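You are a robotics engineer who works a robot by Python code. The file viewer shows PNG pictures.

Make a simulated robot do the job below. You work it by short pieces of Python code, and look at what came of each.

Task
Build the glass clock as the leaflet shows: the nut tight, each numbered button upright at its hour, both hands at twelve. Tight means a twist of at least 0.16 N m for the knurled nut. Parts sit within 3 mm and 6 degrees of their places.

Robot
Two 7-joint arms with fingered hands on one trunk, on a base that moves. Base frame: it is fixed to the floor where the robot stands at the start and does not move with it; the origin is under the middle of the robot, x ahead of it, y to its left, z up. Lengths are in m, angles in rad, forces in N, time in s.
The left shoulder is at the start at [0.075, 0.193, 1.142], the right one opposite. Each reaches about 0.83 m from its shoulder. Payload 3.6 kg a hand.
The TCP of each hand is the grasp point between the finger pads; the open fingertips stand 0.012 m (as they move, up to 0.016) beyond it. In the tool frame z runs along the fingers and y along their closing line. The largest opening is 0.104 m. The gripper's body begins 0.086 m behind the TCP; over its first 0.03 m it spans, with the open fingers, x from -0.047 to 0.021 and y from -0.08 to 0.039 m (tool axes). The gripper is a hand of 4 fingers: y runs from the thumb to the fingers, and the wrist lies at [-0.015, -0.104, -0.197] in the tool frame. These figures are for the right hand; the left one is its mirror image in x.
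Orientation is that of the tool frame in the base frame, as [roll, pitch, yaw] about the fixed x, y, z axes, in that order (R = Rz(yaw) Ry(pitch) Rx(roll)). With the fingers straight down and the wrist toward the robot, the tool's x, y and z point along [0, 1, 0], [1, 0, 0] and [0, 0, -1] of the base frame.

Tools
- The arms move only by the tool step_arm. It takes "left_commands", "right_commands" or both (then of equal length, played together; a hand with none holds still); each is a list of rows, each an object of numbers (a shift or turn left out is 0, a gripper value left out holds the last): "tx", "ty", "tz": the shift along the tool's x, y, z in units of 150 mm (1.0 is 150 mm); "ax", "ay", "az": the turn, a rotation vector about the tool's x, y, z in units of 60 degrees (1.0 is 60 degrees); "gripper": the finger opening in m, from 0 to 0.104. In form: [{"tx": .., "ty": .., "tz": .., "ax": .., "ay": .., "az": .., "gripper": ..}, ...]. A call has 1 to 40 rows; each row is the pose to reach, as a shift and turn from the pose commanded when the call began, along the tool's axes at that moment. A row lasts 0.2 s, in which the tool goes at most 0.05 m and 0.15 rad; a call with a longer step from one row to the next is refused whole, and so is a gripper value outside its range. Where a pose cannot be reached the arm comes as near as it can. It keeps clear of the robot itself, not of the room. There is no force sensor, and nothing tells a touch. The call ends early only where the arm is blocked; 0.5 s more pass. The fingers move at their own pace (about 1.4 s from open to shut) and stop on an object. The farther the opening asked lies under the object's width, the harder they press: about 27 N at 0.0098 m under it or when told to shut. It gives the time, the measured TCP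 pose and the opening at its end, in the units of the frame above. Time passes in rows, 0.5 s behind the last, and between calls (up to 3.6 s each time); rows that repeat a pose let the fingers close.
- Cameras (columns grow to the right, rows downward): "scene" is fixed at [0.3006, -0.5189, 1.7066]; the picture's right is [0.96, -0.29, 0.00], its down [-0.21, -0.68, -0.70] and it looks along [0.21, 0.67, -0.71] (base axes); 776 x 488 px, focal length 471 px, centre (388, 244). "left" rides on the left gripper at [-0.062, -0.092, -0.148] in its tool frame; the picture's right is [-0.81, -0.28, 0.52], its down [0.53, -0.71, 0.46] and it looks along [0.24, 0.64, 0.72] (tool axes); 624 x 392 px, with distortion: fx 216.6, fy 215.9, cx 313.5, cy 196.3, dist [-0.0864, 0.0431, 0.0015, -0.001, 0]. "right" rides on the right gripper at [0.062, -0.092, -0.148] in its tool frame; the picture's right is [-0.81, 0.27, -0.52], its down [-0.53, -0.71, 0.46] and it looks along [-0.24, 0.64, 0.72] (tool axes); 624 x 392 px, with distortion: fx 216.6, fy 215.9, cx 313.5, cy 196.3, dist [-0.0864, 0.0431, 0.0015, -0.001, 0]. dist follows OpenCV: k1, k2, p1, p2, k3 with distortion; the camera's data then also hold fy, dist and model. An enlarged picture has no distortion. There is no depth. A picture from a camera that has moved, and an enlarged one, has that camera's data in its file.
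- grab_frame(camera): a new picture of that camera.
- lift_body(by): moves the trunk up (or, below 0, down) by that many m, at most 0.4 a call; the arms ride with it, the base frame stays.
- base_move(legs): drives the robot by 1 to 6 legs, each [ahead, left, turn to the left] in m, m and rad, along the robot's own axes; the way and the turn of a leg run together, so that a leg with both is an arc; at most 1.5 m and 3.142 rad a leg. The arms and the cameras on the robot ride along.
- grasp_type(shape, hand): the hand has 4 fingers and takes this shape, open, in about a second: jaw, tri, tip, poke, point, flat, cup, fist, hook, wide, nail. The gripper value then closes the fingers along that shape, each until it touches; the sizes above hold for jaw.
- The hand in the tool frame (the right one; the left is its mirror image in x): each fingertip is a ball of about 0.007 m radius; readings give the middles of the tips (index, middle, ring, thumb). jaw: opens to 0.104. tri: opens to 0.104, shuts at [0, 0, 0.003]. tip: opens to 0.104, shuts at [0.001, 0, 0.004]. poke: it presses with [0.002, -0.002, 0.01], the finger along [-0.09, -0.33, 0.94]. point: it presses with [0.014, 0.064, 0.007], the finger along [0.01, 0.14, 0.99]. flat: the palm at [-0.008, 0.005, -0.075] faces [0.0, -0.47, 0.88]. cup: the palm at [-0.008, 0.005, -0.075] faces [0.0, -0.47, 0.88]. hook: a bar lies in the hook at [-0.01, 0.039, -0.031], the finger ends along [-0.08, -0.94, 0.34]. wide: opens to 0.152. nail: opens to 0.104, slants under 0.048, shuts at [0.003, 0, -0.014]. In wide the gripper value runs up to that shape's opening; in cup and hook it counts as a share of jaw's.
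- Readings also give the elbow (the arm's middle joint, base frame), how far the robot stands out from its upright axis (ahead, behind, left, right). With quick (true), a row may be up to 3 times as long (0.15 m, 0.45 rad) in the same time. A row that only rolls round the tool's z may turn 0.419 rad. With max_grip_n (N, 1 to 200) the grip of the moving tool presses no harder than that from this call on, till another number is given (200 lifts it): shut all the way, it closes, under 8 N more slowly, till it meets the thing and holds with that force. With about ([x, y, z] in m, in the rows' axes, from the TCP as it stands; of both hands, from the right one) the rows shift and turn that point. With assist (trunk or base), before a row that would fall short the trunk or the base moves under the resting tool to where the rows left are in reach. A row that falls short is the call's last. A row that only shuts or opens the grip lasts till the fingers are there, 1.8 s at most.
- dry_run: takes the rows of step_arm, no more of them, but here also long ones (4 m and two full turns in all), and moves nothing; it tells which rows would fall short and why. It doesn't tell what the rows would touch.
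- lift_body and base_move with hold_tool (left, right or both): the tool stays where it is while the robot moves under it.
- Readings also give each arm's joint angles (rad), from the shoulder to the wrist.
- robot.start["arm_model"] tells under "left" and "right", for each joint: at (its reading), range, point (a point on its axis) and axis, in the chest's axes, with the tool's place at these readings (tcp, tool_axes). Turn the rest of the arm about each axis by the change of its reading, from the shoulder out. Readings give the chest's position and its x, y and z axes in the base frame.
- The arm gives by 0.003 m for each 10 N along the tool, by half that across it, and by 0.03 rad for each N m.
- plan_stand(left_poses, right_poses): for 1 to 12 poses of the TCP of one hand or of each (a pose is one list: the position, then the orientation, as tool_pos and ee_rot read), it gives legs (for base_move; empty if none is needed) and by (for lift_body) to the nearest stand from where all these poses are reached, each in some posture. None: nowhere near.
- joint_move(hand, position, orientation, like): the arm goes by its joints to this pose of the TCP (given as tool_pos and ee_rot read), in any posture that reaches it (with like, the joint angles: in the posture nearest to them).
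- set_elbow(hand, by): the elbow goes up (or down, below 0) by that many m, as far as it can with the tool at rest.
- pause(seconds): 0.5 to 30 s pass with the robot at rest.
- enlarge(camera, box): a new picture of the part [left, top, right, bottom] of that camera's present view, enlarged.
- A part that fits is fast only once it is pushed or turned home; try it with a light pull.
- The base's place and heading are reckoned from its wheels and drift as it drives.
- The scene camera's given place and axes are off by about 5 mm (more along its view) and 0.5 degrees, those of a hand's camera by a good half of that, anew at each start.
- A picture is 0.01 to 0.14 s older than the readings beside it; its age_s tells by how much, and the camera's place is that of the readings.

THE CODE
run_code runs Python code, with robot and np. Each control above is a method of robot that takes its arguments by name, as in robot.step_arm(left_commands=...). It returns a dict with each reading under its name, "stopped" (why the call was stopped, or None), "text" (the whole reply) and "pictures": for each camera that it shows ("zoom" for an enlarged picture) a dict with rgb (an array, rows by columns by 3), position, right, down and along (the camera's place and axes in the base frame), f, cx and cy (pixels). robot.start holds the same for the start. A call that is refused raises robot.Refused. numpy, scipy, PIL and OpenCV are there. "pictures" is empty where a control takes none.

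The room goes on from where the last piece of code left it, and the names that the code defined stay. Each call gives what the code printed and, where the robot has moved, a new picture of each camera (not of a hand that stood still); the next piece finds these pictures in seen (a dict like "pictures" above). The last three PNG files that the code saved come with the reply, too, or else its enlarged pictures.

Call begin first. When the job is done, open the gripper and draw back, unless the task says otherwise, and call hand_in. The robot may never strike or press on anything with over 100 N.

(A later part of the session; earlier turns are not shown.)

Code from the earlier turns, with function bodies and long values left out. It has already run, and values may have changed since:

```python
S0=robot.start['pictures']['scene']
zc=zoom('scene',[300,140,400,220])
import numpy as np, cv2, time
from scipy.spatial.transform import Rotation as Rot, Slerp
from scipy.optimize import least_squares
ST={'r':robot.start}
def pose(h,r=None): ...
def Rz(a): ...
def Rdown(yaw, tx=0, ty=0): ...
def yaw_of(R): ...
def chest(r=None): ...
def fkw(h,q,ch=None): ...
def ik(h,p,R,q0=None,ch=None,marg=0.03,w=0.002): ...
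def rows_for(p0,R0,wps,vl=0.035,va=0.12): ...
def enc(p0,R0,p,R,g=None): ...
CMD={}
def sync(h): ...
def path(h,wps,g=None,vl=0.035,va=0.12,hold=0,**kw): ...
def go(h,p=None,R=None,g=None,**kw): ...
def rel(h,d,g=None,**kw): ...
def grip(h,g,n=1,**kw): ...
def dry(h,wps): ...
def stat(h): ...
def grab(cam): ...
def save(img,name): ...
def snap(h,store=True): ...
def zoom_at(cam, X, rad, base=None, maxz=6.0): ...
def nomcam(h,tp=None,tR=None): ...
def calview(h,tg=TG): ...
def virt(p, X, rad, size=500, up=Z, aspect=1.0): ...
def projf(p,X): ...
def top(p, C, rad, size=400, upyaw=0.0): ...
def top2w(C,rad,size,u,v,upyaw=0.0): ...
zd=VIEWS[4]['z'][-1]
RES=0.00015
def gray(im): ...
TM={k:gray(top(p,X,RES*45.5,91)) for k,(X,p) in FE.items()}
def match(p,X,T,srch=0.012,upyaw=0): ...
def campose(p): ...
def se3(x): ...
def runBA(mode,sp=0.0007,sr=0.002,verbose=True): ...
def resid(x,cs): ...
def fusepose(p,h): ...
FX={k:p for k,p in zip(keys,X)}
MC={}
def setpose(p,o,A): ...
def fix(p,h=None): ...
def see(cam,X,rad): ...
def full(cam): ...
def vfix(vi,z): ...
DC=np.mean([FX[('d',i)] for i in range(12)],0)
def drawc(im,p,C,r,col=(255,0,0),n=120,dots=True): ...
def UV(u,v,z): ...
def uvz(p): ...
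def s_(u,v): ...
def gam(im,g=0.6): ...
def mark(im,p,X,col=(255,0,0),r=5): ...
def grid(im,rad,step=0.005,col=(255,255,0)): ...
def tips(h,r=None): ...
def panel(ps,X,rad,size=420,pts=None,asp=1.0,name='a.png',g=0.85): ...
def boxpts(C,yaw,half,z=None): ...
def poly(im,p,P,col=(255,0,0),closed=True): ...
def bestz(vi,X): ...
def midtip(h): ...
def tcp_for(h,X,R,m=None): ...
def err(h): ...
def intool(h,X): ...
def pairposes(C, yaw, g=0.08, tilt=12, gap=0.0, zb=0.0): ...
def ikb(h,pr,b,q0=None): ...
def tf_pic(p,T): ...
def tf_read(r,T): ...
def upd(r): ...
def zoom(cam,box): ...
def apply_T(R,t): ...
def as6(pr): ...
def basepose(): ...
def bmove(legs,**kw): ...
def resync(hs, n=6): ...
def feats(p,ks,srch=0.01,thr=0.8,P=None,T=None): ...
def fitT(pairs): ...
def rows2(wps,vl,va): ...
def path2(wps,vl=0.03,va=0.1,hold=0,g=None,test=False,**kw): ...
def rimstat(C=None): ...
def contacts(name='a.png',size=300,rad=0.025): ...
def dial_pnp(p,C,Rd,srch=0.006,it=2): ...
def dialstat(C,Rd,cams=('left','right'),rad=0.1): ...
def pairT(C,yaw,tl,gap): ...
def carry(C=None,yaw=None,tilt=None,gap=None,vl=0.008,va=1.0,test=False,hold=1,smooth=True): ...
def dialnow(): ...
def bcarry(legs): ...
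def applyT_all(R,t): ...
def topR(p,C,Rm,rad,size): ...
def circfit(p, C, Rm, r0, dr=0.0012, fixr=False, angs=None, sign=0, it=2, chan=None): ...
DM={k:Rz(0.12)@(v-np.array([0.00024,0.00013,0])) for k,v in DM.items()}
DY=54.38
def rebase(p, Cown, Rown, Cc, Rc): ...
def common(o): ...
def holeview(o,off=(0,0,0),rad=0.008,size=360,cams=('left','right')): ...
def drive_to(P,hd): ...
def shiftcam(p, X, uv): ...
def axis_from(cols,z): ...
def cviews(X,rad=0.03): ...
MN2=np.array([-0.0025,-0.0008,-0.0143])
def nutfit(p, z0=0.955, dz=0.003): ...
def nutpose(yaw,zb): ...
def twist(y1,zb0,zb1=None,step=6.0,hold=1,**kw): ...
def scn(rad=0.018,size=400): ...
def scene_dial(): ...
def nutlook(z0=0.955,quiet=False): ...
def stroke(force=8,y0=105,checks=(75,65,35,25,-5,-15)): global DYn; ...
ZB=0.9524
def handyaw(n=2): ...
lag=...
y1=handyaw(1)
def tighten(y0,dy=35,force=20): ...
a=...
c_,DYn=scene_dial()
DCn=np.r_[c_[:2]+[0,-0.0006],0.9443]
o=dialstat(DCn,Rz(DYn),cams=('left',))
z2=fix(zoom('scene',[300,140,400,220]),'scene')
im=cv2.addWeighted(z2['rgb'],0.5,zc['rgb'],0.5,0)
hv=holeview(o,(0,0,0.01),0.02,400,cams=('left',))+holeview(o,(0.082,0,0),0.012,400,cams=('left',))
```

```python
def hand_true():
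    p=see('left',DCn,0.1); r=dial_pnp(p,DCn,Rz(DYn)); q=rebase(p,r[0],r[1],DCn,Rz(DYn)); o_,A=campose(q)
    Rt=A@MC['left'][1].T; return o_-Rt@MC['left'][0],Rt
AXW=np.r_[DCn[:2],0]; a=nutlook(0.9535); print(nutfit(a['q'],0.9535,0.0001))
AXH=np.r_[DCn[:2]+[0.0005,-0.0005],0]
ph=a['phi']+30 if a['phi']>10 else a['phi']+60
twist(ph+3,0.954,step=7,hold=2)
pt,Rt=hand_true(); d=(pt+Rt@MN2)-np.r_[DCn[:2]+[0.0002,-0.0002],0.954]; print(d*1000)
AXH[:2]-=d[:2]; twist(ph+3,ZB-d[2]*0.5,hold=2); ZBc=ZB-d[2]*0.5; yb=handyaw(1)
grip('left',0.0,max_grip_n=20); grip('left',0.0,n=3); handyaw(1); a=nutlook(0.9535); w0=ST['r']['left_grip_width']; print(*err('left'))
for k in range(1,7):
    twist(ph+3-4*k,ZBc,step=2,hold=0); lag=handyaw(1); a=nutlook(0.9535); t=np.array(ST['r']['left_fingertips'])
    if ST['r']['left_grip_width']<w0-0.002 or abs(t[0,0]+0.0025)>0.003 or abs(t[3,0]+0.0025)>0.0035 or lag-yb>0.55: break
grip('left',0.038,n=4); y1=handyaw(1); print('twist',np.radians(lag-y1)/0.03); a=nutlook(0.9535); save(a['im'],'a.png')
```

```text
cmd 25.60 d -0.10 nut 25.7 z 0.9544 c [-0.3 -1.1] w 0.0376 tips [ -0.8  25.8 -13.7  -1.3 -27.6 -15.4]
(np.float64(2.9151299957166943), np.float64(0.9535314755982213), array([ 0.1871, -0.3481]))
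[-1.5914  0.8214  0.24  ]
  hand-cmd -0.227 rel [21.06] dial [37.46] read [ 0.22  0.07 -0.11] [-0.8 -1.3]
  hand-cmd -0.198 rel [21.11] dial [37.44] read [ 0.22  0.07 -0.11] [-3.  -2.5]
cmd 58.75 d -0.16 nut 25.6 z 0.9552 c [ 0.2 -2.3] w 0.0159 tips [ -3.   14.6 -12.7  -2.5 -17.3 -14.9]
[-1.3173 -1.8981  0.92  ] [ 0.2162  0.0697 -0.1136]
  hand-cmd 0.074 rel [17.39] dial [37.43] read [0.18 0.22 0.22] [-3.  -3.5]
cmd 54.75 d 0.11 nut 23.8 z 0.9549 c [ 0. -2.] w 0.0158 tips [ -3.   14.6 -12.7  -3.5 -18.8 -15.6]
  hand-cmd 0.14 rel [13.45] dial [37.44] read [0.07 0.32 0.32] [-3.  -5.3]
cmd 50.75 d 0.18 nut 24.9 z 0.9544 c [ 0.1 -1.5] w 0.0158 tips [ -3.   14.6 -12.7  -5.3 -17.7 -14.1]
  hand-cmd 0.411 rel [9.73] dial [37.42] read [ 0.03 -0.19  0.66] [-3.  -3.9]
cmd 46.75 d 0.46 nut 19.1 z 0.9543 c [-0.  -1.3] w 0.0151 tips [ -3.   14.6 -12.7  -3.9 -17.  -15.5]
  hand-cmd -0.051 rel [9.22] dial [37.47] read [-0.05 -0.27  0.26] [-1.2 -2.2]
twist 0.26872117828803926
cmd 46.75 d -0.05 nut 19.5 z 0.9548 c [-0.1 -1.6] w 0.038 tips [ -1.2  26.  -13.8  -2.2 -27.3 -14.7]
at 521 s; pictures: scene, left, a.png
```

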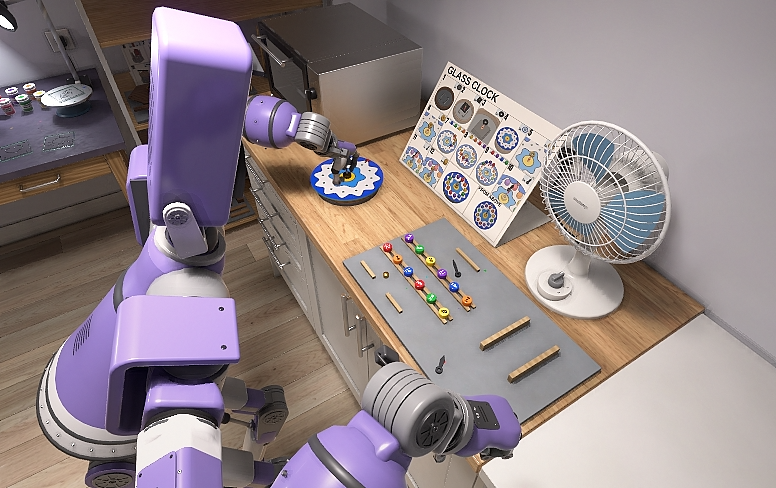

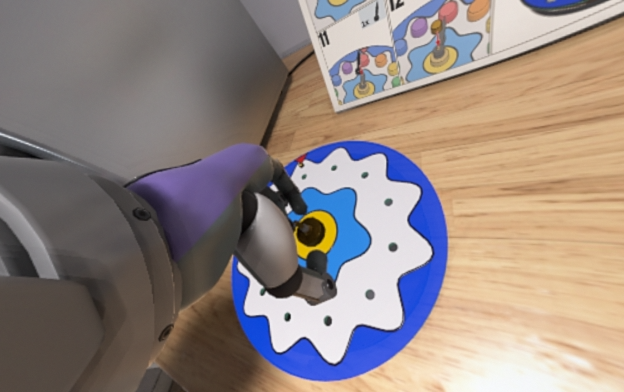

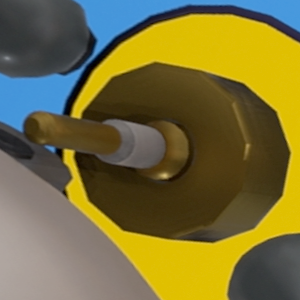

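```python
rel('left',[0,0,0.05],vl=0.012); c_,DYn=scene_dial(); DCn=np.r_[c_[:2]+[0,-0.0006],0.9443]
go('left',[0.50,0.35,1.02],Rdown(30)); upd(robot.grasp_type(shape='tip',hand='left')); grip('left',0.03,n=2)
BZ=0.9397; BP={n:FX[('b',n)].copy() for n in range(1,13)}
def btn_measure(p,X,dbg=False):
    # plan view of the button's top: ink mask, underline direction, disc centre
    n=240; rad=0.012; im=top(p,X,rad,n,0); s=2*rad/n
    yy,xx=np.mgrid[:n,:n]; rr=np.hypot(xx-119.5,yy-119.5)*s
    f=im.astype(np.float32); body=np.median(f[(rr>0.0068)&(rr<0.0085)],0)
    d=np.linalg.norm(f-body,axis=2); thr=0.5*np.percentile(d[rr<0.007],97)
    m=((d>thr)&(rr<0.009)).astype(np.uint8); k,lab,st,cen=cv2.connectedComponentsWithStats(m); best=None
    for i in range(1,k):
        if st[i,4]<250: continue
        P=np.argwhere(lab==i)[:,::-1].astype(float); c=P.mean(0); w,v=np.linalg.eigh(np.cov((P-c).T)); L=np.sqrt(12*w)*s
        off=(c-119.5)*s; dist=abs(off@v[:,0])
        if 0.005<L[1]<0.0105 and L[0]<0.0022 and dist>0.0038 and abs(off@v[:,1])<0.003:
            if best is None or dist>best[0]: best=(dist,c,v[:,0]*-np.sign(off@v[:,0]),L)
    if best is None: return None,im
    _,c,u,L=best; up=np.degrees(np.arctan2(-u[0],-u[1])); cw=top2w(X,rad,n,*c,0)
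    cv2.line(im,tuple(np.int32(c)),tuple(np.int32(c+u*130)),(0,255,255),1,cv2.LINE_AA)
    return (up,cw,L),im
BU={}; BI={}; BPIC={}; ims=[]
for P,ns in ((UV(0.60,0.13,1.0),(12,1,10,5,9,2)),(UV(0.60,0.0,1.0),(6,3,8,11,4,7))):
    go('left',P,Rdown(14),hold=2)
    for n in ns:
        p=see('left',BP[n],0.014); BPIC[n]=p; r,im=btn_measure(p,BP[n]); BI[n]=im
        if r:
            BU[n]=r[0]; c,rr,q=circfit(p,BP[n],np.eye(3),0.0103,dr=0.002)
            print(n,round(r[0],1),(r[2]*1000).round(1),'ul',((r[1]-BP[n])*1000).round(1),'circ',((c-BP[n])*1000).round(1),round(rr*1000,2),round(q,2),'delta',round((DYn-r[0]+180)%360-180,1))
        else: print(n,None)
save(np.vstack([np.hstack([cv2.resize(BI[n],(200,200)) for n in range(a,a+6)]) for a in (1,7)]),'a.png')
```

```text
scene dial [0.497  0.4985 0.9438] [-0.02 -0.1  37.53] 15
12 -25.4 [1.4 6.6] ul [-5.7  2.8  0. ] circ [-0.8  0.1  0. ] 10.36 0.91 delta 62.9
1 84.7 [1.3 6.6] ul [-0.7 -5.9  0. ] circ [-0.5 -0.1  0. ] 10.36 0.91 delta -47.2
10 14.6 [1.4 6.6] ul [-5.6 -2.   0. ] circ [-0.4 -0.2  0. ] 10.35 0.93 delta 22.9
5 39.4 [1.4 6.6] ul [-4.5 -3.2  0. ] circ [-0.6  0.2  0. ] 10.3 0.82 delta -1.9
9 -25.5 [1.4 6.6] ul [-4.7  2.8  0. ] circ [-0.1  0.2  0. ] 10.33 0.88 delta 63.0
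2 84.7 [1.3 6.5] ul [ 0.4 -5.7  0. ] circ [0.2 0.3 0. ] 10.37 0.9 delta -47.2
6 -60.6 [1.4 6.6] ul [-2.5  4.4  0. ] circ [-0.  -0.8  0. ] 10.31 0.9 delta 98.1
3 39.6 [1.4 6.6] ul [-3.6 -4.4  0. ] circ [ 0.5 -0.6  0. ] 10.32 0.91 delta -2.0
8 -25.4 [1.3 6.6] ul [-4.1  1.3  0. ] circ [ 0.7 -0.9  0. ] 10.32 0.94 delta 63.0
11 14.5 [1.4 6.6] ul [-4.6 -1.6  0. ] circ [ 0.4 -0.4  0. ] 10.27 0.82 delta 23.1
4 -60.3 [1.4 6.6] ul [-1.2  4.9  0. ] circ [ 0.9 -0.2  0. ] 10.28 0.91 delta 97.8
7 39.5 [1.3 6.6] ul [-2.6 -4.4  0. ] circ [ 1.1 -0.5  0. ] 10.31 0.87 delta -2.0
at 529 s; pictures: scene, left, a.png
```

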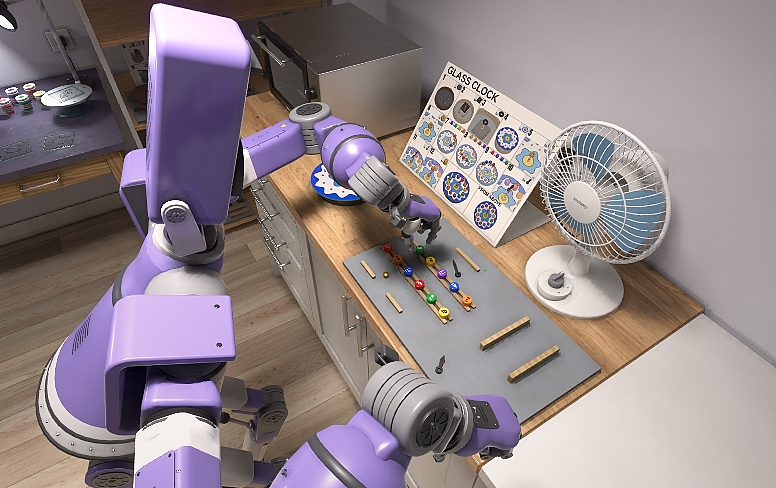

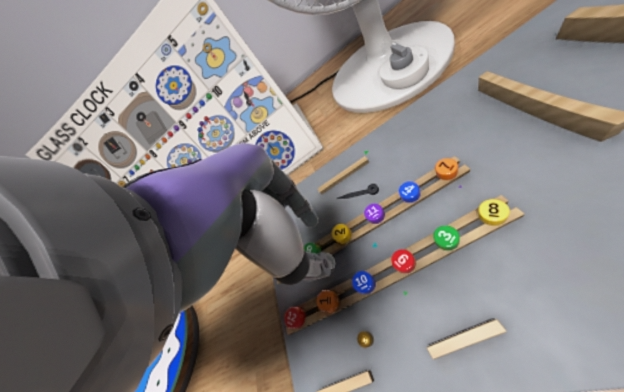

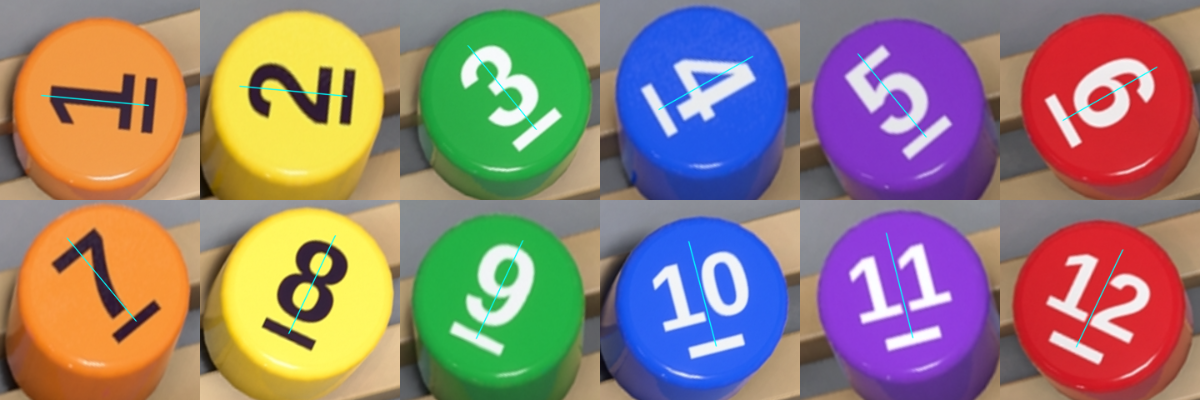

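```python
UL={};CI={}
for n in range(1,13):
    r,_=btn_measure(BPIC[n],BP[n]); UL[n]=r[1]; CI[n]=circfit(BPIC[n],BP[n],np.eye(3),0.0103,dr=0.002)[0]
A=np.vstack([np.c_[-Rz(BU[n])[:2,0],np.eye(2)] for n in UL]); b=np.hstack([(UL[n]-CI[n])[:2] for n in UL])
sol=np.linalg.lstsq(A,b,rcond=None)[0]; print(sol*1000,np.std(A@sol-b)*1000); DUL=sol[0]
g_=np.arange(-0.0084,0.00841,0.0002); GX,GY=np.meshgrid(g_,g_,indexing='ij'); mk=np.hypot(GX,GY)<0.0084; GP=np.c_[GX[mk],GY[mk],0*GX[mk]]
def samp(img,p,P):
    m=projf(p,P).astype(np.float32); return cv2.remap(img,m[None,:,0],m[None,:,1],cv2.INTER_LINEAR)[0]
def inkimg(p,C,Rb,dark,sig=0.0003):
    img=p['rgb'].astype(np.float32); d=(C-p['position'])@p['along']; img=cv2.GaussianBlur(img,(0,0),sig*p['f']/d)
    return img
def inkval(S,n):
    # ink share from colour saturation (white ink) or brightness (dark ink)
    if n in (1,2,7,8): return -S[:,0]
    return S[:,{3:0,9:0,4:0,10:0,5:1,11:1,6:1,12:1}[n]]
TB={}; BC={}
for n in range(1,13):
    C=UL[n]+DUL*Rz(BU[n])[:,0]; BC[n]=C; v=inkval(samp(inkimg(BPIC[n],C,None,0),BPIC[n],C+GP@Rz(BU[n]).T),n)
    lo,hi=np.percentile(v,[30,97]); TB[n]=(v-lo)/(hi-lo)
MT=np.array([-0.0003,-0.0005,0.0034])
def bpose(X,yaw,dz): 
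    R=Rdown(yaw); return np.r_[X[:2],X[2]+dz]-R@MT,R
n=1; fp=47.0
path('left',[bpose(BP[n],fp,0.05),bpose(BP[n],fp,0.022)],hold=2)
p=see('left',BP[n],0.014); r,im=btn_measure(p,BP[n]); C=r[1]+DUL*Rz(r[0])[:,0]; print(r[0],(C-BC[n])*1000,(C-BP[n])*1000,*err('left'))
go('left',*bpose((C+BC[n])/2,fp,-0.002),vl=0.005,hold=1); print(*err('left'))
grip('left',0.0,max_grip_n=10); r=grip('left',0.0,n=3); print(r['left_grip_width'],r['left_fingertips'],*err('left'))
rel('left',[0,0,0.015],vl=0.004,hold=1); print(ST['r']['left_grip_width'],ST['r']['left_fingertips'])
X=BP[n]+[0,0,0.012]; ps=[see('left',X,0.025),see('scene',X,0.03),see('right',X,0.03)]
vs=panel(ps,X,0.024,420,tips('left')[[0,3]],g=0.7)
```

```text
[ 5.8919  0.5866 -0.0198] 0.16438490367367803
84.54124546184741 [-0.3707 -0.1783  0.    ] [-0.4853 -0.23    0.    ] [-2.51   -1.2493 -1.1476] [ 0.2288 -0.0562  0.1735]
[-1.3108 -2.0092 -0.7476] [ 0.2288 -0.0563  0.1162]
0.0179 [[0.0001, 0.0152, 0.004], [0.0086, -0.0012, -0.0588], [0.0253, -0.0044, -0.0652], [0.0002, -0.0155, 0.0025]] [-1.0105 -1.6094 -0.3476] [ 0.2288 -0.0563  0.1162]
0.018 [[-0.0002, 0.0142, 0.0039], [0.0086, -0.0012, -0.0588], [0.0253, -0.0044, -0.0652], [-0.0006, -0.016, 0.0026]]
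at 536 s; pictures: scene, left, a.png
```

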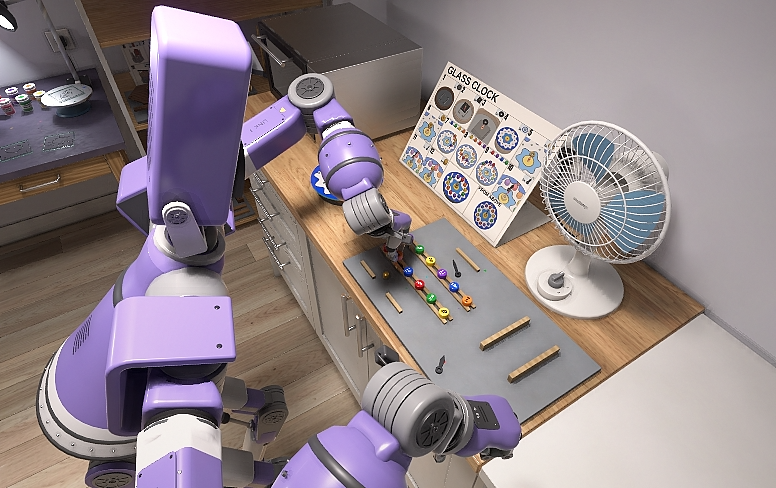

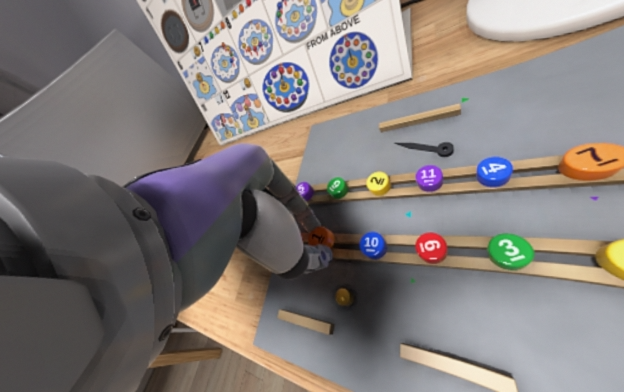

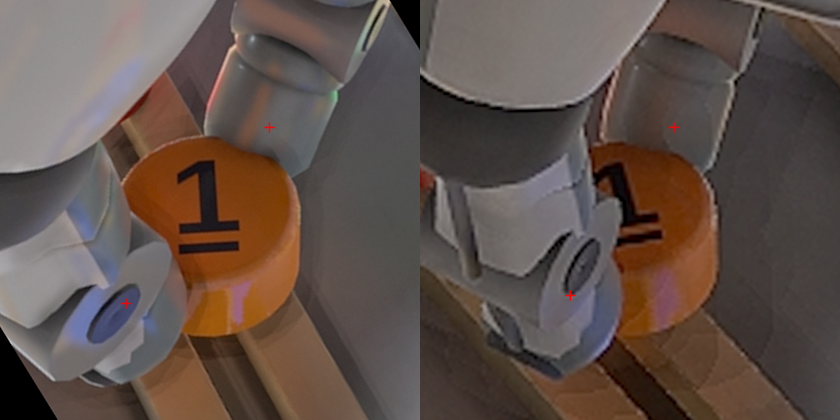

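```python
def nudge(h='left',k=0.35):
    e,a=err(h); CMD[h]=(CMD[h][0]+k*e/1000,Rot.from_rotvec(np.radians(k*a)).as_matrix()@CMD[h][1])
def btn_pose(p,n,C0,yaw0,held=True,srch=0.004,dbg=None,flat=False):
    C0=np.array(C0,float); R0=Rz(yaw0); o_,A=campose(p); Rt=A@MC['left'][1].T
    m=np.ones(len(GP),bool)
    if held:
        q=GP@R0.T@Rt; m=np.hypot(q[:,0]-0.0035,q[:,1]+0.0125)>0.0088
    G=GP[m]; T=TB[n][m]
    img=inkimg(p,C0,None,0,0.0003)
    def ncc(C,R):
        v=inkval(samp(img,p,C+G@R.T),n); v=v-v.mean(); t=T-T.mean(); return v@t/np.sqrt((v@v)*(t@t)+1e-9)
    best=max(((ncc(C0+[dx,dy,0],Rz(yaw0+da)),dx,dy,da) for dx in np.arange(-srch,srch+1e-6,0.0007) for dy in np.arange(-srch,srch+1e-6,0.0007) for da in (-8,0,8)))
    C0=C0+[best[1],best[2],0]; R0=Rz(yaw0+best[3])
    B=np.c_[T,np.ones(len(T)),G[:,:2]*100,T[:,None]*G[:,:2]*100]; Pj=np.linalg.pinv(B)
    def unpack(x):
        if flat: return C0+[x[0],x[1],0],Rot.from_rotvec([0,0,x[5]*100]).as_matrix()@R0
        return C0+x[:3],Rot.from_rotvec(x[3:]*100).as_matrix()@R0
    def f(x):
        C,R=unpack(x); v=inkval(samp(img,p,C+G@R.T),n); c=Pj@v; return (v-B@c)/abs(c[0])
    def jac(x):
        h=0.00005; return np.stack([(f(x+h*e)-f(x-h*e))/(2*h) for e in np.eye(6)],1)
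    s=least_squares(f,np.zeros(6),jac=jac,loss='soft_l1',f_scale=0.1,x_scale=0.001,max_nfev=40)
    C,R=unpack(s.x); return C,R,np.sqrt(np.mean(s.fun**2))
def cam_tool(p):
    o_,A=campose(p); Rt=A@MC['left'][1].T; return o_-Rt@MC['left'][0],Rt
def eul(R): return Rot.from_matrix(R).as_euler('xyz',degrees=True)
def inhand(n,Ct,dyaw,k=3):
    # Ct: guess in tool frame, dyaw: button's up minus hand yaw; returns tool-frame pose
    out=[]
    for i in range(k):
        tp,tR=pose('left'); X=tp+tR@Ct; p=see('left',X+[0.001*i,0.0007*i,0],0.014); tp,tR=cam_tool(p)
        C,R,e=btn_pose(p,n,tp+tR@Ct,yaw_of(tR)+dyaw,srch=0.003 if i==0 else 0.0007); Ct=tR.T@(C-tp); out.append((Ct,tR.T@R,e))
        print('   inhand',(Ct*1000).round(2),'tilt',eul(Rz(-yaw_of(tR))@R).round(1),'res',round(e,3))
    return np.mean([o[0] for o in out],0),Rot.from_matrix([o[1] for o in out]).mean().as_matrix()
nudge(k=0.8)
Ct,Rb=inhand(1,np.array([0,0,0.0014]),BU[1]-fp)
def hole(n,C=None,R=None):
    C=DCn if C is None else C; R=Rz(DYn) if R is None else R
    return C+R@[0.066*np.cos(np.radians(30*n)),-0.066*np.sin(np.radians(30*n)),0]
BH=0.0115
fq=DYn-(BU[1]-fp); R=Rdown(fq); H=hole(1)
path('left',[(CMD['left'][0]+[0,0,0.04],CMD['left'][1]),(H+[0,0,0.05]-R@Ct,R)],vl=0.025); nudge()
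go('left',H+[0,0,BH+0.009]-R@Ct,R,vl=0.008,hold=2); nudge(); stat('left')
Ct,Rb=inhand(1,Ct,DYn-fq)
X=H+[0,0,0.01]; ps=cviews(X); vs=panel(ps,X,0.024,500,[H,H+[0,0,BH+0.009]],g=0.7)
```

```text
inhand [0.17 1.54 4.93] tilt [ 0.3 -3.2 36.9] res 0.054
   inhand [0.2  1.56 4.97] tilt [ 0.4 -3.2 37. ] res 0.053
   inhand [0.3  1.73 5.17] tilt [ 0.4 -3.3 37. ] res 0.053
left p=[0.5608 0.5054 0.9683] yaw=-0.2 z=[ 0.002 -0.001 -1.   ] w=0.0183 q=[ 2.48  1.57 -1.9   1.85  1.4  -1.01  0.32] elb=[0.17 0.57 1.14] e=[ 0.  -0.6 -1. ] ea=[-0.04 -0.06 -0.04]
   inhand [-0.06  1.43  4.71] tilt [ 0.  -2.1 36.6] res 0.029
   inhand [-0.14  1.29  4.44] tilt [-0.1 -1.8 36.6] res 0.029
   inhand [-0.17  1.25  4.43] tilt [-0.1 -1.9 36.6] res 0.029
left dial [0.4974 0.4976 0.9442] tilt/yaw [ 0.04 -0.38 37.62] n 11 0.042
at 541 s; pictures: scene, left, a.png
```

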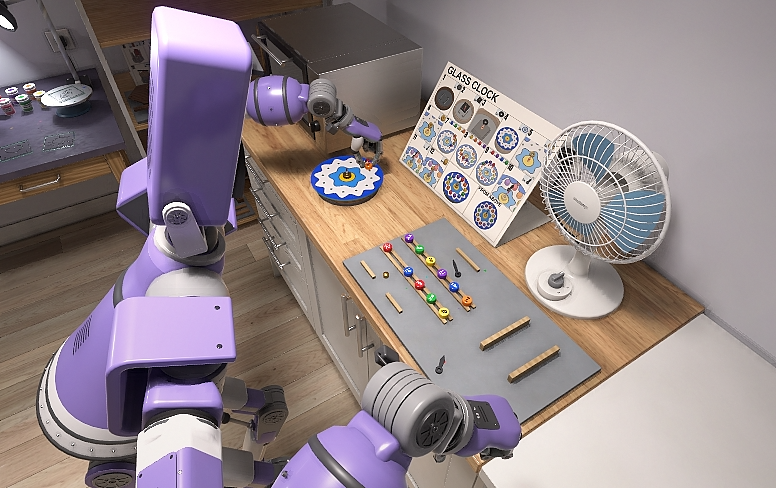

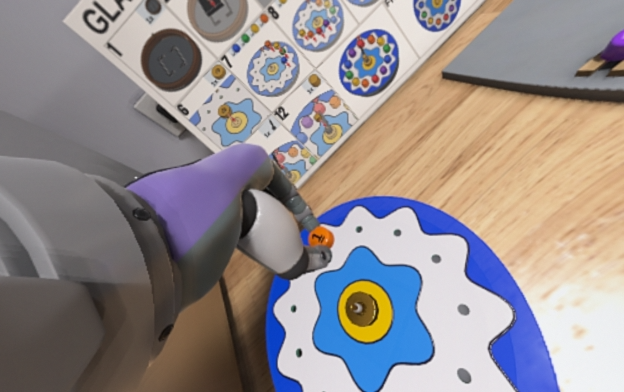

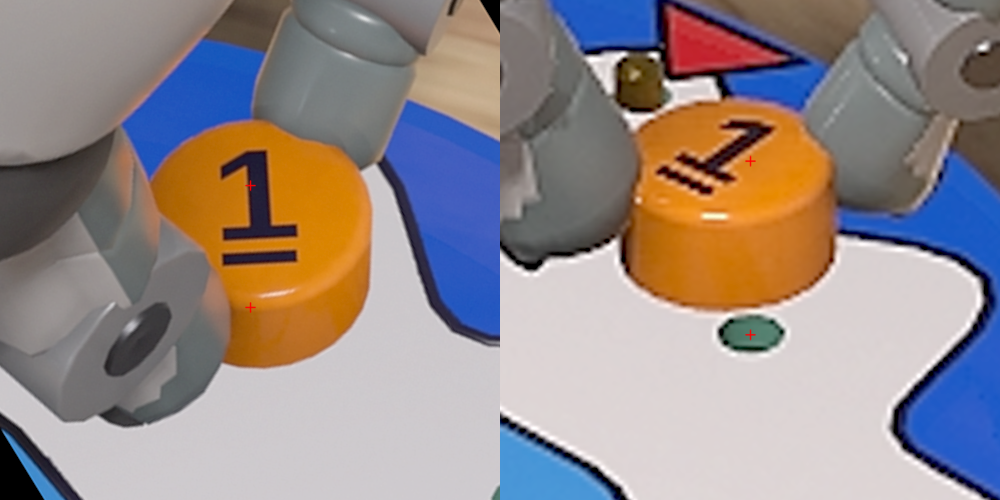

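```python
def ray_to(p,X): d=X-p['position']; return p['position'],d/np.linalg.norm(d)
def meet(rays):
    A=np.zeros((3,3));b=np.zeros(3)
    for o_,d in rays: M=np.eye(3)-np.outer(d,d); A+=M; b+=M@o_
    X=np.linalg.solve(A,b); return X,[round(float(np.linalg.norm(np.cross(X-o_,d)))*1000,2) for o_,d in rays]
pl,psn=ps
rs=dial_pnp(see('scene',DCn,0.075),DCn,Rz(DYn)); print(rs[0],eul(rs[1]))
Cl,Rl,e=btn_pose(pl,1,H+[-0.001,-0.001,0.019],DYn); print((Cl-H)*1000,eul(Rl),e)
Cs,Rs,e=btn_pose(psn,1,H+[-0.001,-0.001,0.020],DYn,held=False,flat=True); print((Cs-H)*1000,eul(Rs),e)
hc,hr,q=circfit(psn,H,np.eye(3),0.0032,sign=1); print('hole in scene',(hc-H)*1000,hr,q)
Xb,e=meet([ray_to(pl,Cl),ray_to(psn,Cs)]); print((Xb-H)*1000,e)
tp,tR=cam_tool(pl); print('in tool',tR.T@(Xb-tp)*1000,'tool-cmd',(tp-CMD['left'][0])*1000)
```

```text
[0.497  0.4986 0.9437] [-0.0035 -0.0964 37.5485]
[-0.7148 -1.1091 19.2706] [-0.1577 -1.5715 36.2511] 0.029255361806539284
[-1.8549  2.5938 20.    ] [ 0.      0.     36.0614] 0.07228535203680968
hole in scene [0.0902 0.1697 0.    ] 0.0031978792683000027 1.0
[-3.3557 -2.8504 23.865 ] [0.14, 0.14]
in tool [-1.8728 -1.3108 -0.0468] tool-cmd [-0.4245 -0.456  -1.1861]
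at 541 s; pictures: 957_zoom.png
```

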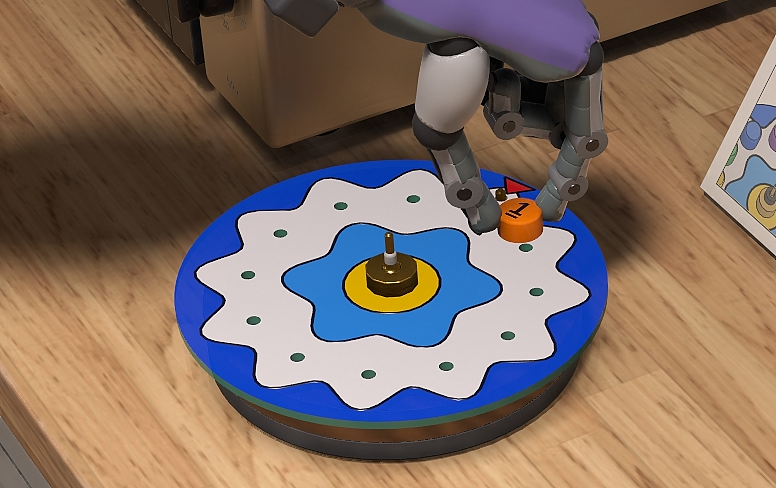

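```python
def stereo_btn(n,guess,yaw,show=None):
    p=see('left',DCn,0.1); r=dial_pnp(p,DCn,Rz(DYn))
    pl=rebase(see('left',guess,0.016),r[0],r[1],DCn,Rz(DYn)); psn=see('scene',guess,0.02)
    Cl,Rl,el=btn_pose(pl,n,guess,yaw,flat=True); Cs,Rs,es=btn_pose(psn,n,guess,yaw,held=False,flat=True)
    Xb,e=meet([ray_to(pl,Cl),ray_to(psn,Cs)]); H=hole(n); tp,tR=cam_tool(pl)
    print(f"  btn-hole {((Xb-H)*1000).round(2)} gap {e} yaw {eul(Rl)[2]-DYn:.1f} {eul(Rs)[2]-DYn:.1f} res {el:.2f} {es:.2f} in tool {(tR.T@(Xb-tp)*1000).round(2)} tool-cmd {((tp-CMD['left'][0])*1000).round(2)}")
    if show: panel([pl,psn],guess-[0,0,0.006],0.022,420,[H,np.r_[H[:2],Xb[2]]],g=0.7,name=show)
    return Xb,eul(Rl)[2],pl,psn
def turn_about(X,dyaw,d=(0,0,0),**kw):
    p,R=CMD['left']; D=Rz(dyaw); return go('left',X+D@(p-X)+np.array(d),D@R,**kw)
turn_about(Xb,DYn-36.2,np.r_[(H-Xb)[:2]+[-0.0002,0],-0.005],hold=2)
Xb,yb,pl,psn=stereo_btn(1,H+[0,0,0.019],DYn,'a.png')
```

```text
btn-hole [ 0.53  0.34 18.69] gap [0.16, 0.16] yaw -0.2 -0.1 res 0.04 0.07 in tool [-1.8  -1.19  0.12] tool-cmd [ 0.2  -0.19 -1.2 ]
at 542 s; pictures: scene, left, a.png
```

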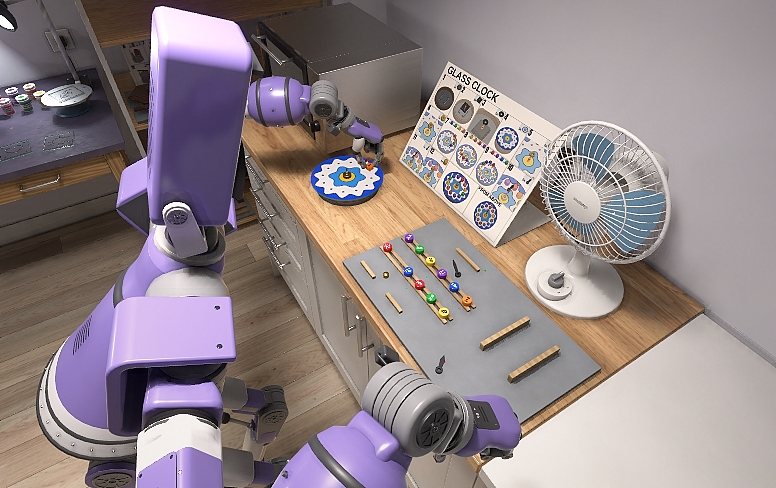

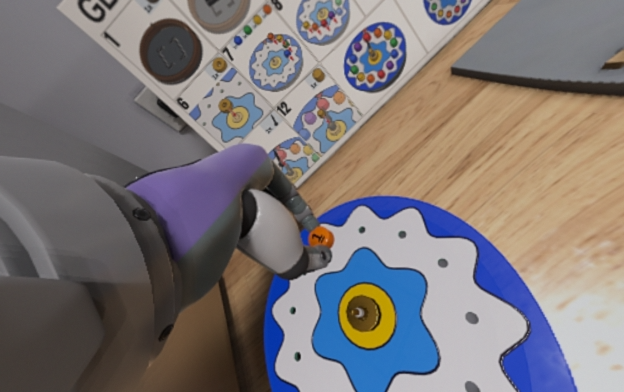

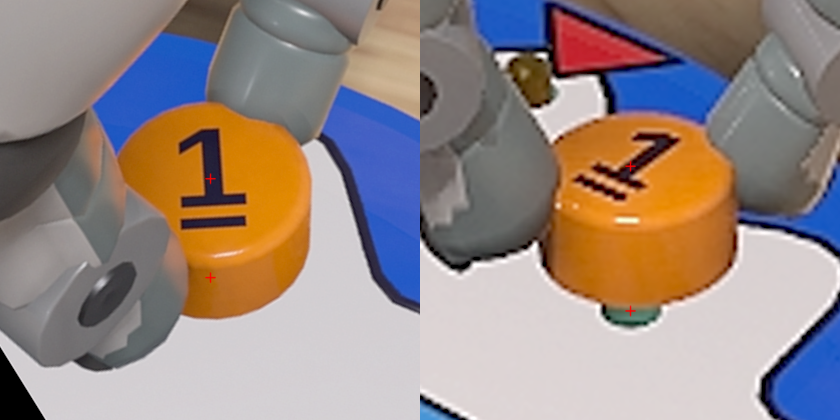

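```python
rel('left',[-0.0008,-0.00035,0],hold=1)
z=0.0187
for dz in (0.003,0.002,0.0015):
    rel('left',[0,0,-dz],vl=0.001,hold=1); z-=dz; print(round(z,4),*err('left'),ST['r']['left_grip_width'])
    Xb,yb,pl,psn=stereo_btn(1,H+[0,0,z],DYn,'a.png')
    if Xb[2]-H[2]-z>0.001: break
```

```text
0.0157 [ 0.8023 -0.9227 -0.4897] [-0.0361 -0.06   -0.1053] 0.0183
  btn-hole [-0.77 -0.29 16.12] gap [0.17, 0.17] yaw -0.2 -0.0 res 0.04 0.07 in tool [-1.84 -1.25  0.03] tool-cmd [-0.24 -0.44 -0.85]
0.0137 [-0.1973 -0.4218  0.4103] [-0.0361 -0.06   -0.1053] 0.0184
  btn-hole [-0.6  -0.36 14.02] gap [0.16, 0.16] yaw -0.3 -0.1 res 0.04 0.08 in tool [-1.9  -1.29 -0.18] tool-cmd [-0.03 -0.46 -1.16]
0.0122 [ 0.3018 -1.4223 -0.3897] [-0.0361 -0.06   -0.1053] 0.0184
  btn-hole [-0.43 -0.17 12.3 ] gap [0.15, 0.15] yaw -0.5 -0.3 res 0.03 0.08 in tool [-1.8  -1.12  0.08] tool-cmd [-0.03 -0.36 -1.12]
at 545 s; pictures: scene, left, a.png
```

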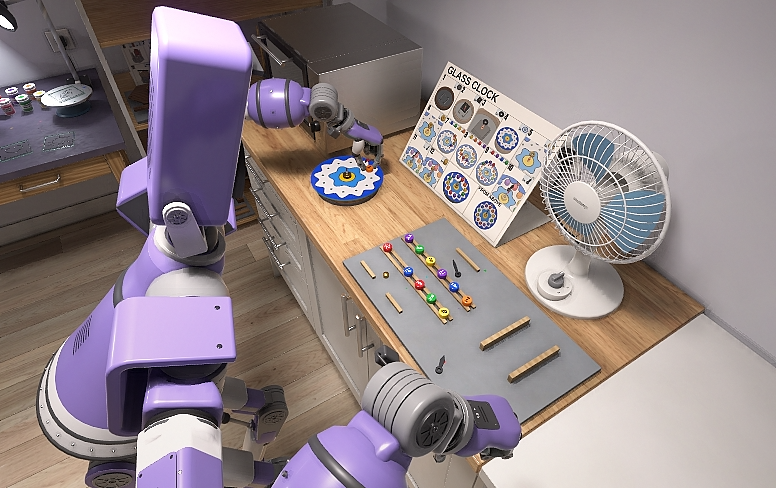

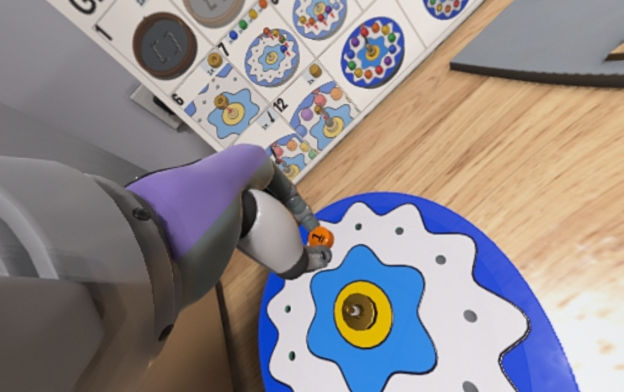

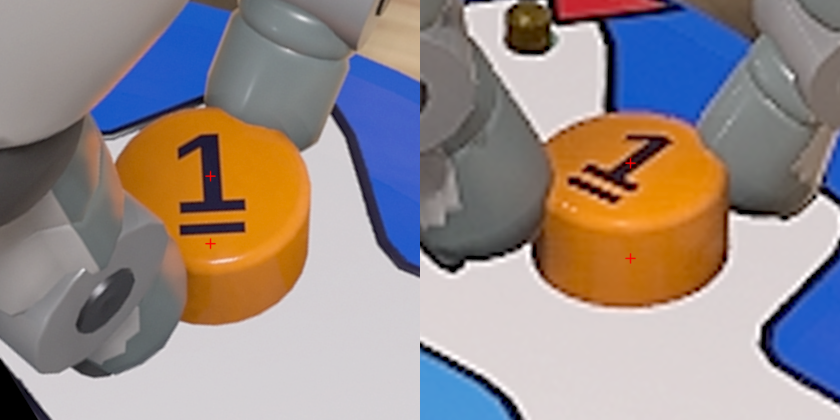

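```python
for dz in (0.001,0.001,0.001):
    rel('left',[0,0,-dz],vl=0.001,hold=1); z-=dz; print(round(z,4),*err('left'),ST['r']['left_grip_width'])
    Xb,yb,pl,psn=stereo_btn(1,H+[0,0,0.0113],DYn,'a.png')
```

```text
0.0112 [ 0.2011 -2.2222 -0.4897] [-0.0361 -0.06   -0.1053] 0.0184
  btn-hole [-0.47 -0.24 11.28] gap [0.21, 0.21] yaw -0.5 -0.2 res 0.04 0.08 in tool [-1.88 -1.2  -0.11] tool-cmd [ 0.01 -0.36 -1.34]
0.0102 [ 0.2011 -2.2222  0.5103] [-0.0361 -0.06   -0.1053] 0.0184
  btn-hole [-0.46 -0.2  11.23] gap [0.2, 0.2] yaw -0.5 -0.2 res 0.04 0.09 in tool [-1.87 -1.19 -0.06] tool-cmd [ 0.01 -0.32 -0.33]
0.0092 [ 1.0023 -0.9229 -0.0897] [-0.035  -0.1173 -0.1052] 0.018
  btn-hole [-0.37 -0.89 11.45] gap [0.17, 0.17] yaw -2.8 -2.6 res 0.16 0.29 in tool [-2.92 -1.49 -1.07] tool-cmd [ 0.37  0.04 -0.12]
at 546 s; pictures: scene, a.png
```

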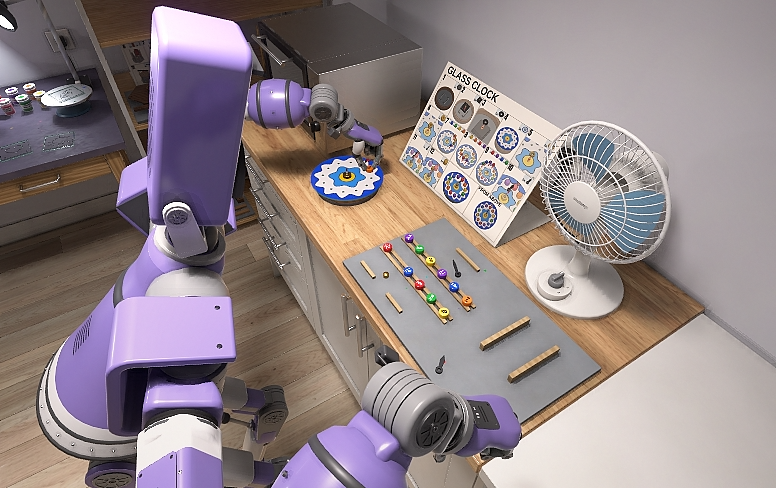

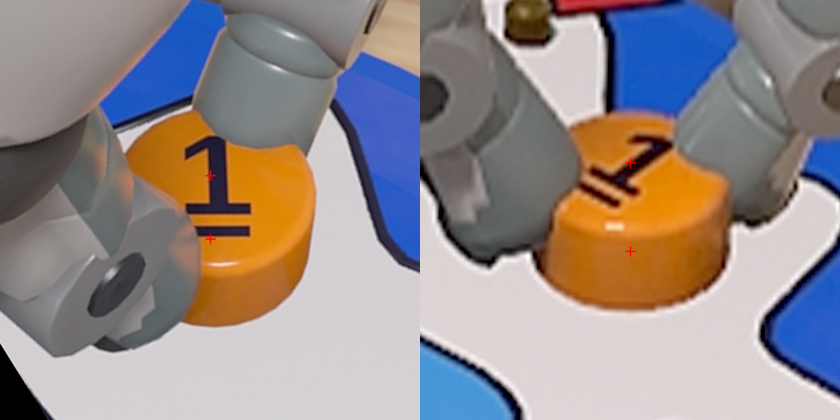

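```python
r=upd(robot.pause(seconds=0.5)); print(r['left_grip_width'],r['left_fingertips'])
rel('left',[0,0,0.0015]); grip('left',0.03,n=3); rel('left',[0,0,0.02],vl=0.006,hold=1)
Xb,yb,pl,psn=stereo_btn(1,H+[0,0,0.0113],DYn,'a.png'); c_,y_=scene_dial()
```

```text
0.0146 [[-0.0011, 0.0112, 0.0031], [0.0086, -0.0012, -0.0588], [0.0253, -0.0044, -0.0652], [-0.0007, -0.0123, 0.002]]
  btn-hole [-0.24 -0.09 11.31] gap [0.07, 0.07] yaw -2.2 -2.1 res 0.03 0.08 in tool [-1.86 -0.84 19.35] tool-cmd [-0.03 -0.15 -1.33]
scene dial [0.4967 0.4983 0.9438] [-0.01 -0.07 37.43] 17
at 550 s; pictures: scene, left, a.png
```

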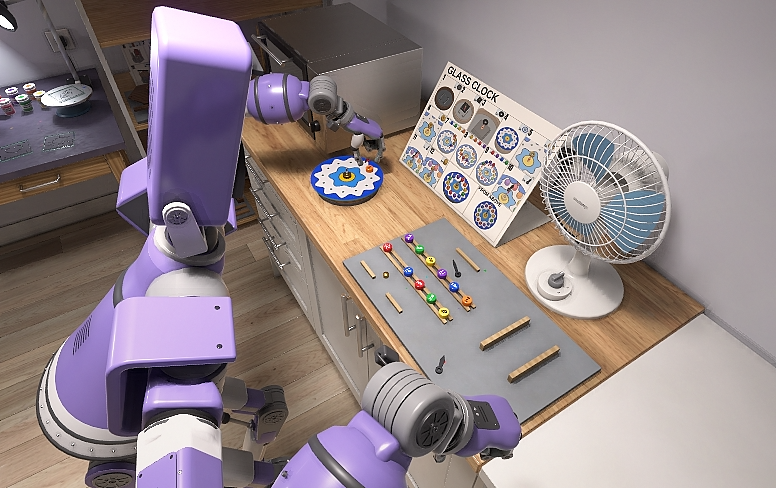

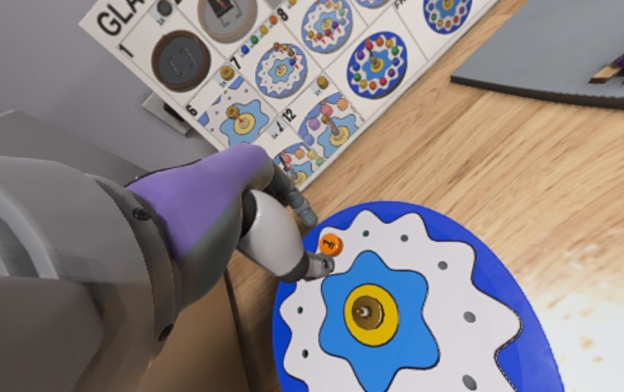

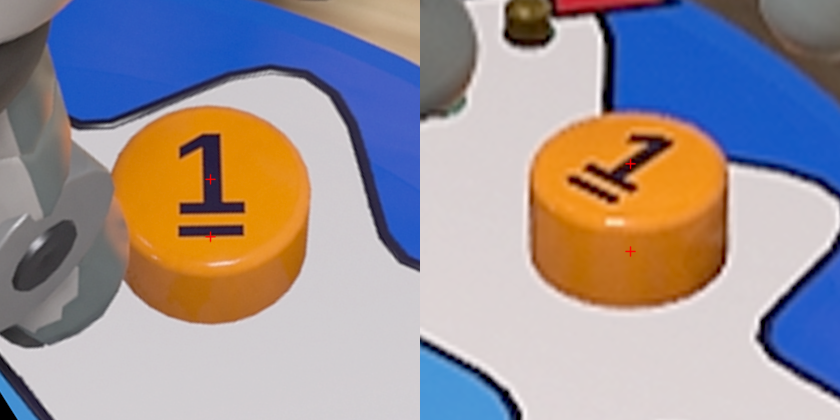

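```python
R=CMD['left'][1]; d0=np.array([-0.00003,-0.00015,-0.0012])
go('left',Xb-[0,0,0.002]-R@MT-d0,vl=0.005,hold=1)
grip('left',0.0,max_grip_n=4); r=grip('left',0.0,n=6); print(r['left_grip_width'],r['left_fingertips'])
Xb,yb,pl,psn=stereo_btn(1,H+[0,0,0.0113],DYn)
for i in range(2):
    rel('left',[0,0,0.001],hold=1); print(ST['r']['left_grip_width']); Xb,yb,pl,psn=stereo_btn(1,H+[0,0,0.012],DYn,'a.png')
```

```text
0.0162 [[-0.0003, 0.0156, 0.004], [0.0082, -0.0039, -0.0552], [0.025, -0.0062, -0.0635], [0.0009, -0.0152, 0.0036]]
  btn-hole [-0.19  0.03 11.22] gap [0.09, 0.09] yaw -2.2 -2.3 res 0.04 0.08 in tool [-0.26 -0.37  1.92] tool-cmd [-0.1  -0.07 -0.78]
0.0162
  btn-hole [-0.14  0.1  11.08] gap [0.06, 0.06] yaw -2.3 -2.8 res 0.05 0.07 in tool [-0.25 -0.19  2.45] tool-cmd [-0.23 -0.02 -1.39]
0.0161
  btn-hole [-0.15  0.09 11.08] gap [0.07, 0.07] yaw -2.2 -2.8 res 0.05 0.07 in tool [-0.3  -0.14  2.72] tool-cmd [-0.29  0.03 -2.11]
at 555 s; pictures: scene, left, a.png
```

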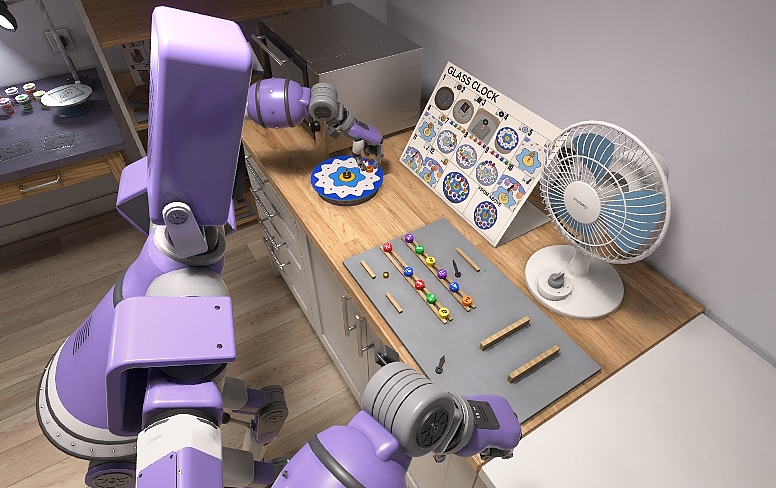

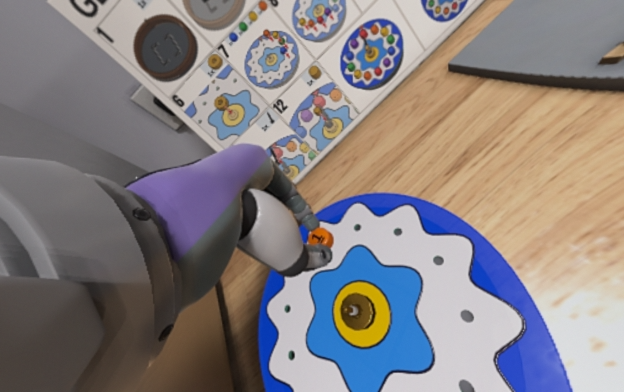

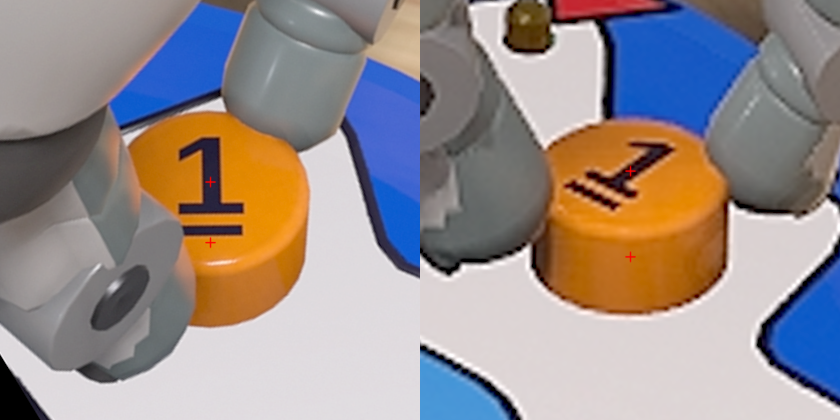

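```python
rel('left',[0,0,-0.0015]); grip('left',0.03,n=3); rel('left',[0,0,0.04],vl=0.008)
# more dial features: the valleys of both scalloped lines
zz=vfix(4,zd); Cd0=DC+Rz(54.5)@[0.00024,0.00013,0]
for i in range(12): DM[('v',i)]=Rz(15+30*i)@[0.0765,0,0]
for i in range(6): DM[('w',i)]=Rz(30+60*i)@[0.038,0,0]
for k in DM:
    if k[0] in 'vw': TM[k]=gray(top(zz,Cd0+Rz(DY)@DM[k],RES*45.5,91))
DK=list(DM)
def upd_dial():
    global DCn,DYn
    r=dial_pnp(see('scene',DCn,0.075),DCn,Rz(DYn)); o_,d_=ray_to(S0f,r[0]); DCn=o_+d_*(0.9443-o_[2])/d_[2]; DYn=eul(r[1])[2]
    print('dial',DCn.round(4),round(DYn,2),r[2])
S0f=fix(S0,'scene'); upd_dial()
def dialcam(X,rad=0.016):
    r=dial_pnp(see('left',DCn,0.1),DCn,Rz(DYn)); assert r is not None and r[2]>=7, 'dial not seen'
    return rebase(see('left',X,rad),r[0],r[1],DCn,Rz(DYn)),r[2]
def pick_btn(n,fp):
    grip('left',0.029)
    path('left',[(np.r_[CMD['left'][0][:2],max(CMD['left'][0][2],0.995)],CMD['left'][1]),bpose(BP[n],fp,0.055)],vl=0.035); nudge(k=0.5)
    go('left',*bpose(BP[n],fp,0.035),hold=1); nudge(k=0.4)
    go('left',*bpose(BP[n],fp,0.02),hold=1); nudge(k=0.3)
    p=see('left',BP[n],0.014); C,Rb,e=btn_pose(p,n,BC[n],BU[n],held=True,flat=True,srch=0.002); up=eul(Rb)[2]
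    print(n,'seen',((C-BP[n])*1000).round(1),round(up,1),round(e,2)); assert e<0.15
    C=0.6*C+0.4*BP[n]; C[2]=BZ
    go('left',*bpose(C,fp,-0.0022),vl=0.005,hold=1); e0=err('left')[0]
    grip('left',0.0,max_grip_n=10); r=grip('left',0.0,n=3); w=r['left_grip_width']
    rel('left',[0,0,0.012],vl=0.004); rel('left',[0,0,0.04],vl=0.02); w2=ST['r']['left_grip_width']
    print('  picked',e0.round(1),w,w2); assert 0.0155<w2<0.021
    return up-fp
def measure_inhand(n,dyaw,ym=10):
    H=hole(n); R=Rdown(ym); Ct=np.array([-0.0003,-0.0005,0.0006])
    go('left',H+[0,0,0.055]-R@Ct,R,vl=0.03); nudge(k=0.4)
    go('left',H+[0,0,0.031]-R@Ct,R,vl=0.01,hold=2); nudge(k=0.3)
    tp,tR=pose('left'); g=tp+tR@Ct; pl,k=dialcam(g); psn=see('scene',g,0.02); tp,tR=cam_tool(pl); g=tp+tR@Ct
    Cl,Rl,el=btn_pose(pl,n,g,ym+dyaw,flat=True); Cs,Rs,es=btn_pose(psn,n,Cl,eul(Rl)[2],held=False,flat=True,srch=0.003)
    Xb,e=meet([ray_to(pl,Cl),ray_to(psn,Cs)]); Ct=tR.T@(Xb-tp); dyaw=eul(Rl)[2]-yaw_of(tR)
    print(f"  in tool {(Ct*1000).round(2)} dyaw {dyaw:.1f} gap {e} res {el:.2f} {es:.2f} n{k}")
    IM.extend(v['rgb'] for v in panel([pl,psn],Xb-[0,0,0.006],0.02,240,[Xb],g=0.7,name=None))
    assert el<0.15 and es<0.25 and e[0]<0.45 and abs(Ct[2]-0.0005)<0.002
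    return Ct,dyaw
def btn_mono(n,Ct,dyaw):
    tp,tR=pose('left'); pl,k=dialcam(tp+tR@Ct); tp,tR=cam_tool(pl)
    C,Rl,e=btn_pose(pl,n,tp+tR@Ct,yaw_of(tR)+dyaw,flat=True,srch=0.0014); H=hole(n)
    print(f"  btn-hole {((C-H)*1000).round(2)} yaw {eul(Rl)[2]-DYn:.1f} res {e:.2f} in tool {(tR.T@(C-tp)*1000).round(2)} tool-cmd {((tp-CMD['left'][0])*1000).round(2)} n{k} w {ST['r']['left_grip_width']}")
    return C,eul(Rl)[2],pl,tp-CMD['left'][0]
def align_btn(n,Ct,dyaw):
    H=hole(n); R=Rdown(DYn-dyaw)
    go('left',H+[0,0,0.031]-R@Ct,R,va=0.1); go('left',H+[0,0,0.0195]-R@Ct,R,vl=0.004,hold=2)
    for i in range(4):
        C,y,pl,d=btn_mono(n,Ct,dyaw); e=H+[0,0,0.0185]-C
        if np.linalg.norm(e[:2])<0.00035 and abs(y-DYn)<0.7: break
        turn_about(C-d,DYn-y,e*[0.8,0.8,1],hold=2)
    IM.append(panel([pl],C-[0,0,0.006],0.02,240,[H,np.r_[H[:2],C[2]]],g=0.7,name=None)[0]['rgb'])
    return C,d
IM=[]; n=2; dyaw=pick_btn(2,42.0); Ct,dyaw=measure_inhand(2,dyaw,0); C,d=align_btn(2,Ct,dyaw); save(np.hstack(IM),'a.png')
```

```text
dial [0.4966 0.4978 0.9443] 37.43 34
2 seen [0.9 0.9 0. ] 84.5 0.04
  picked [-0.3 -0.1  0.8] 0.015 0.015
Traceback (most recent call last):
  File "code104", line 56, in <module>
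    IM=[]; n=2; dyaw=pick_btn(2,42.0); Ct,dyaw=measure_inhand(2,dyaw,0); C,d=align_btn(2,Ct,dyaw); save(np.hstack(IM),'a.png')
                     ~~~~~~~~^^^^^^^^
  File "code104", line 29, in pick_btn
    print('  picked',e0.round(1),w,w2); assert 0.0155<w2<0.021
                                               ^^^^^^^^^^^^^^^
AssertionError
at 568 s; pictures: scene, left, 1017_zoom.png, 1022_zoom.png
```

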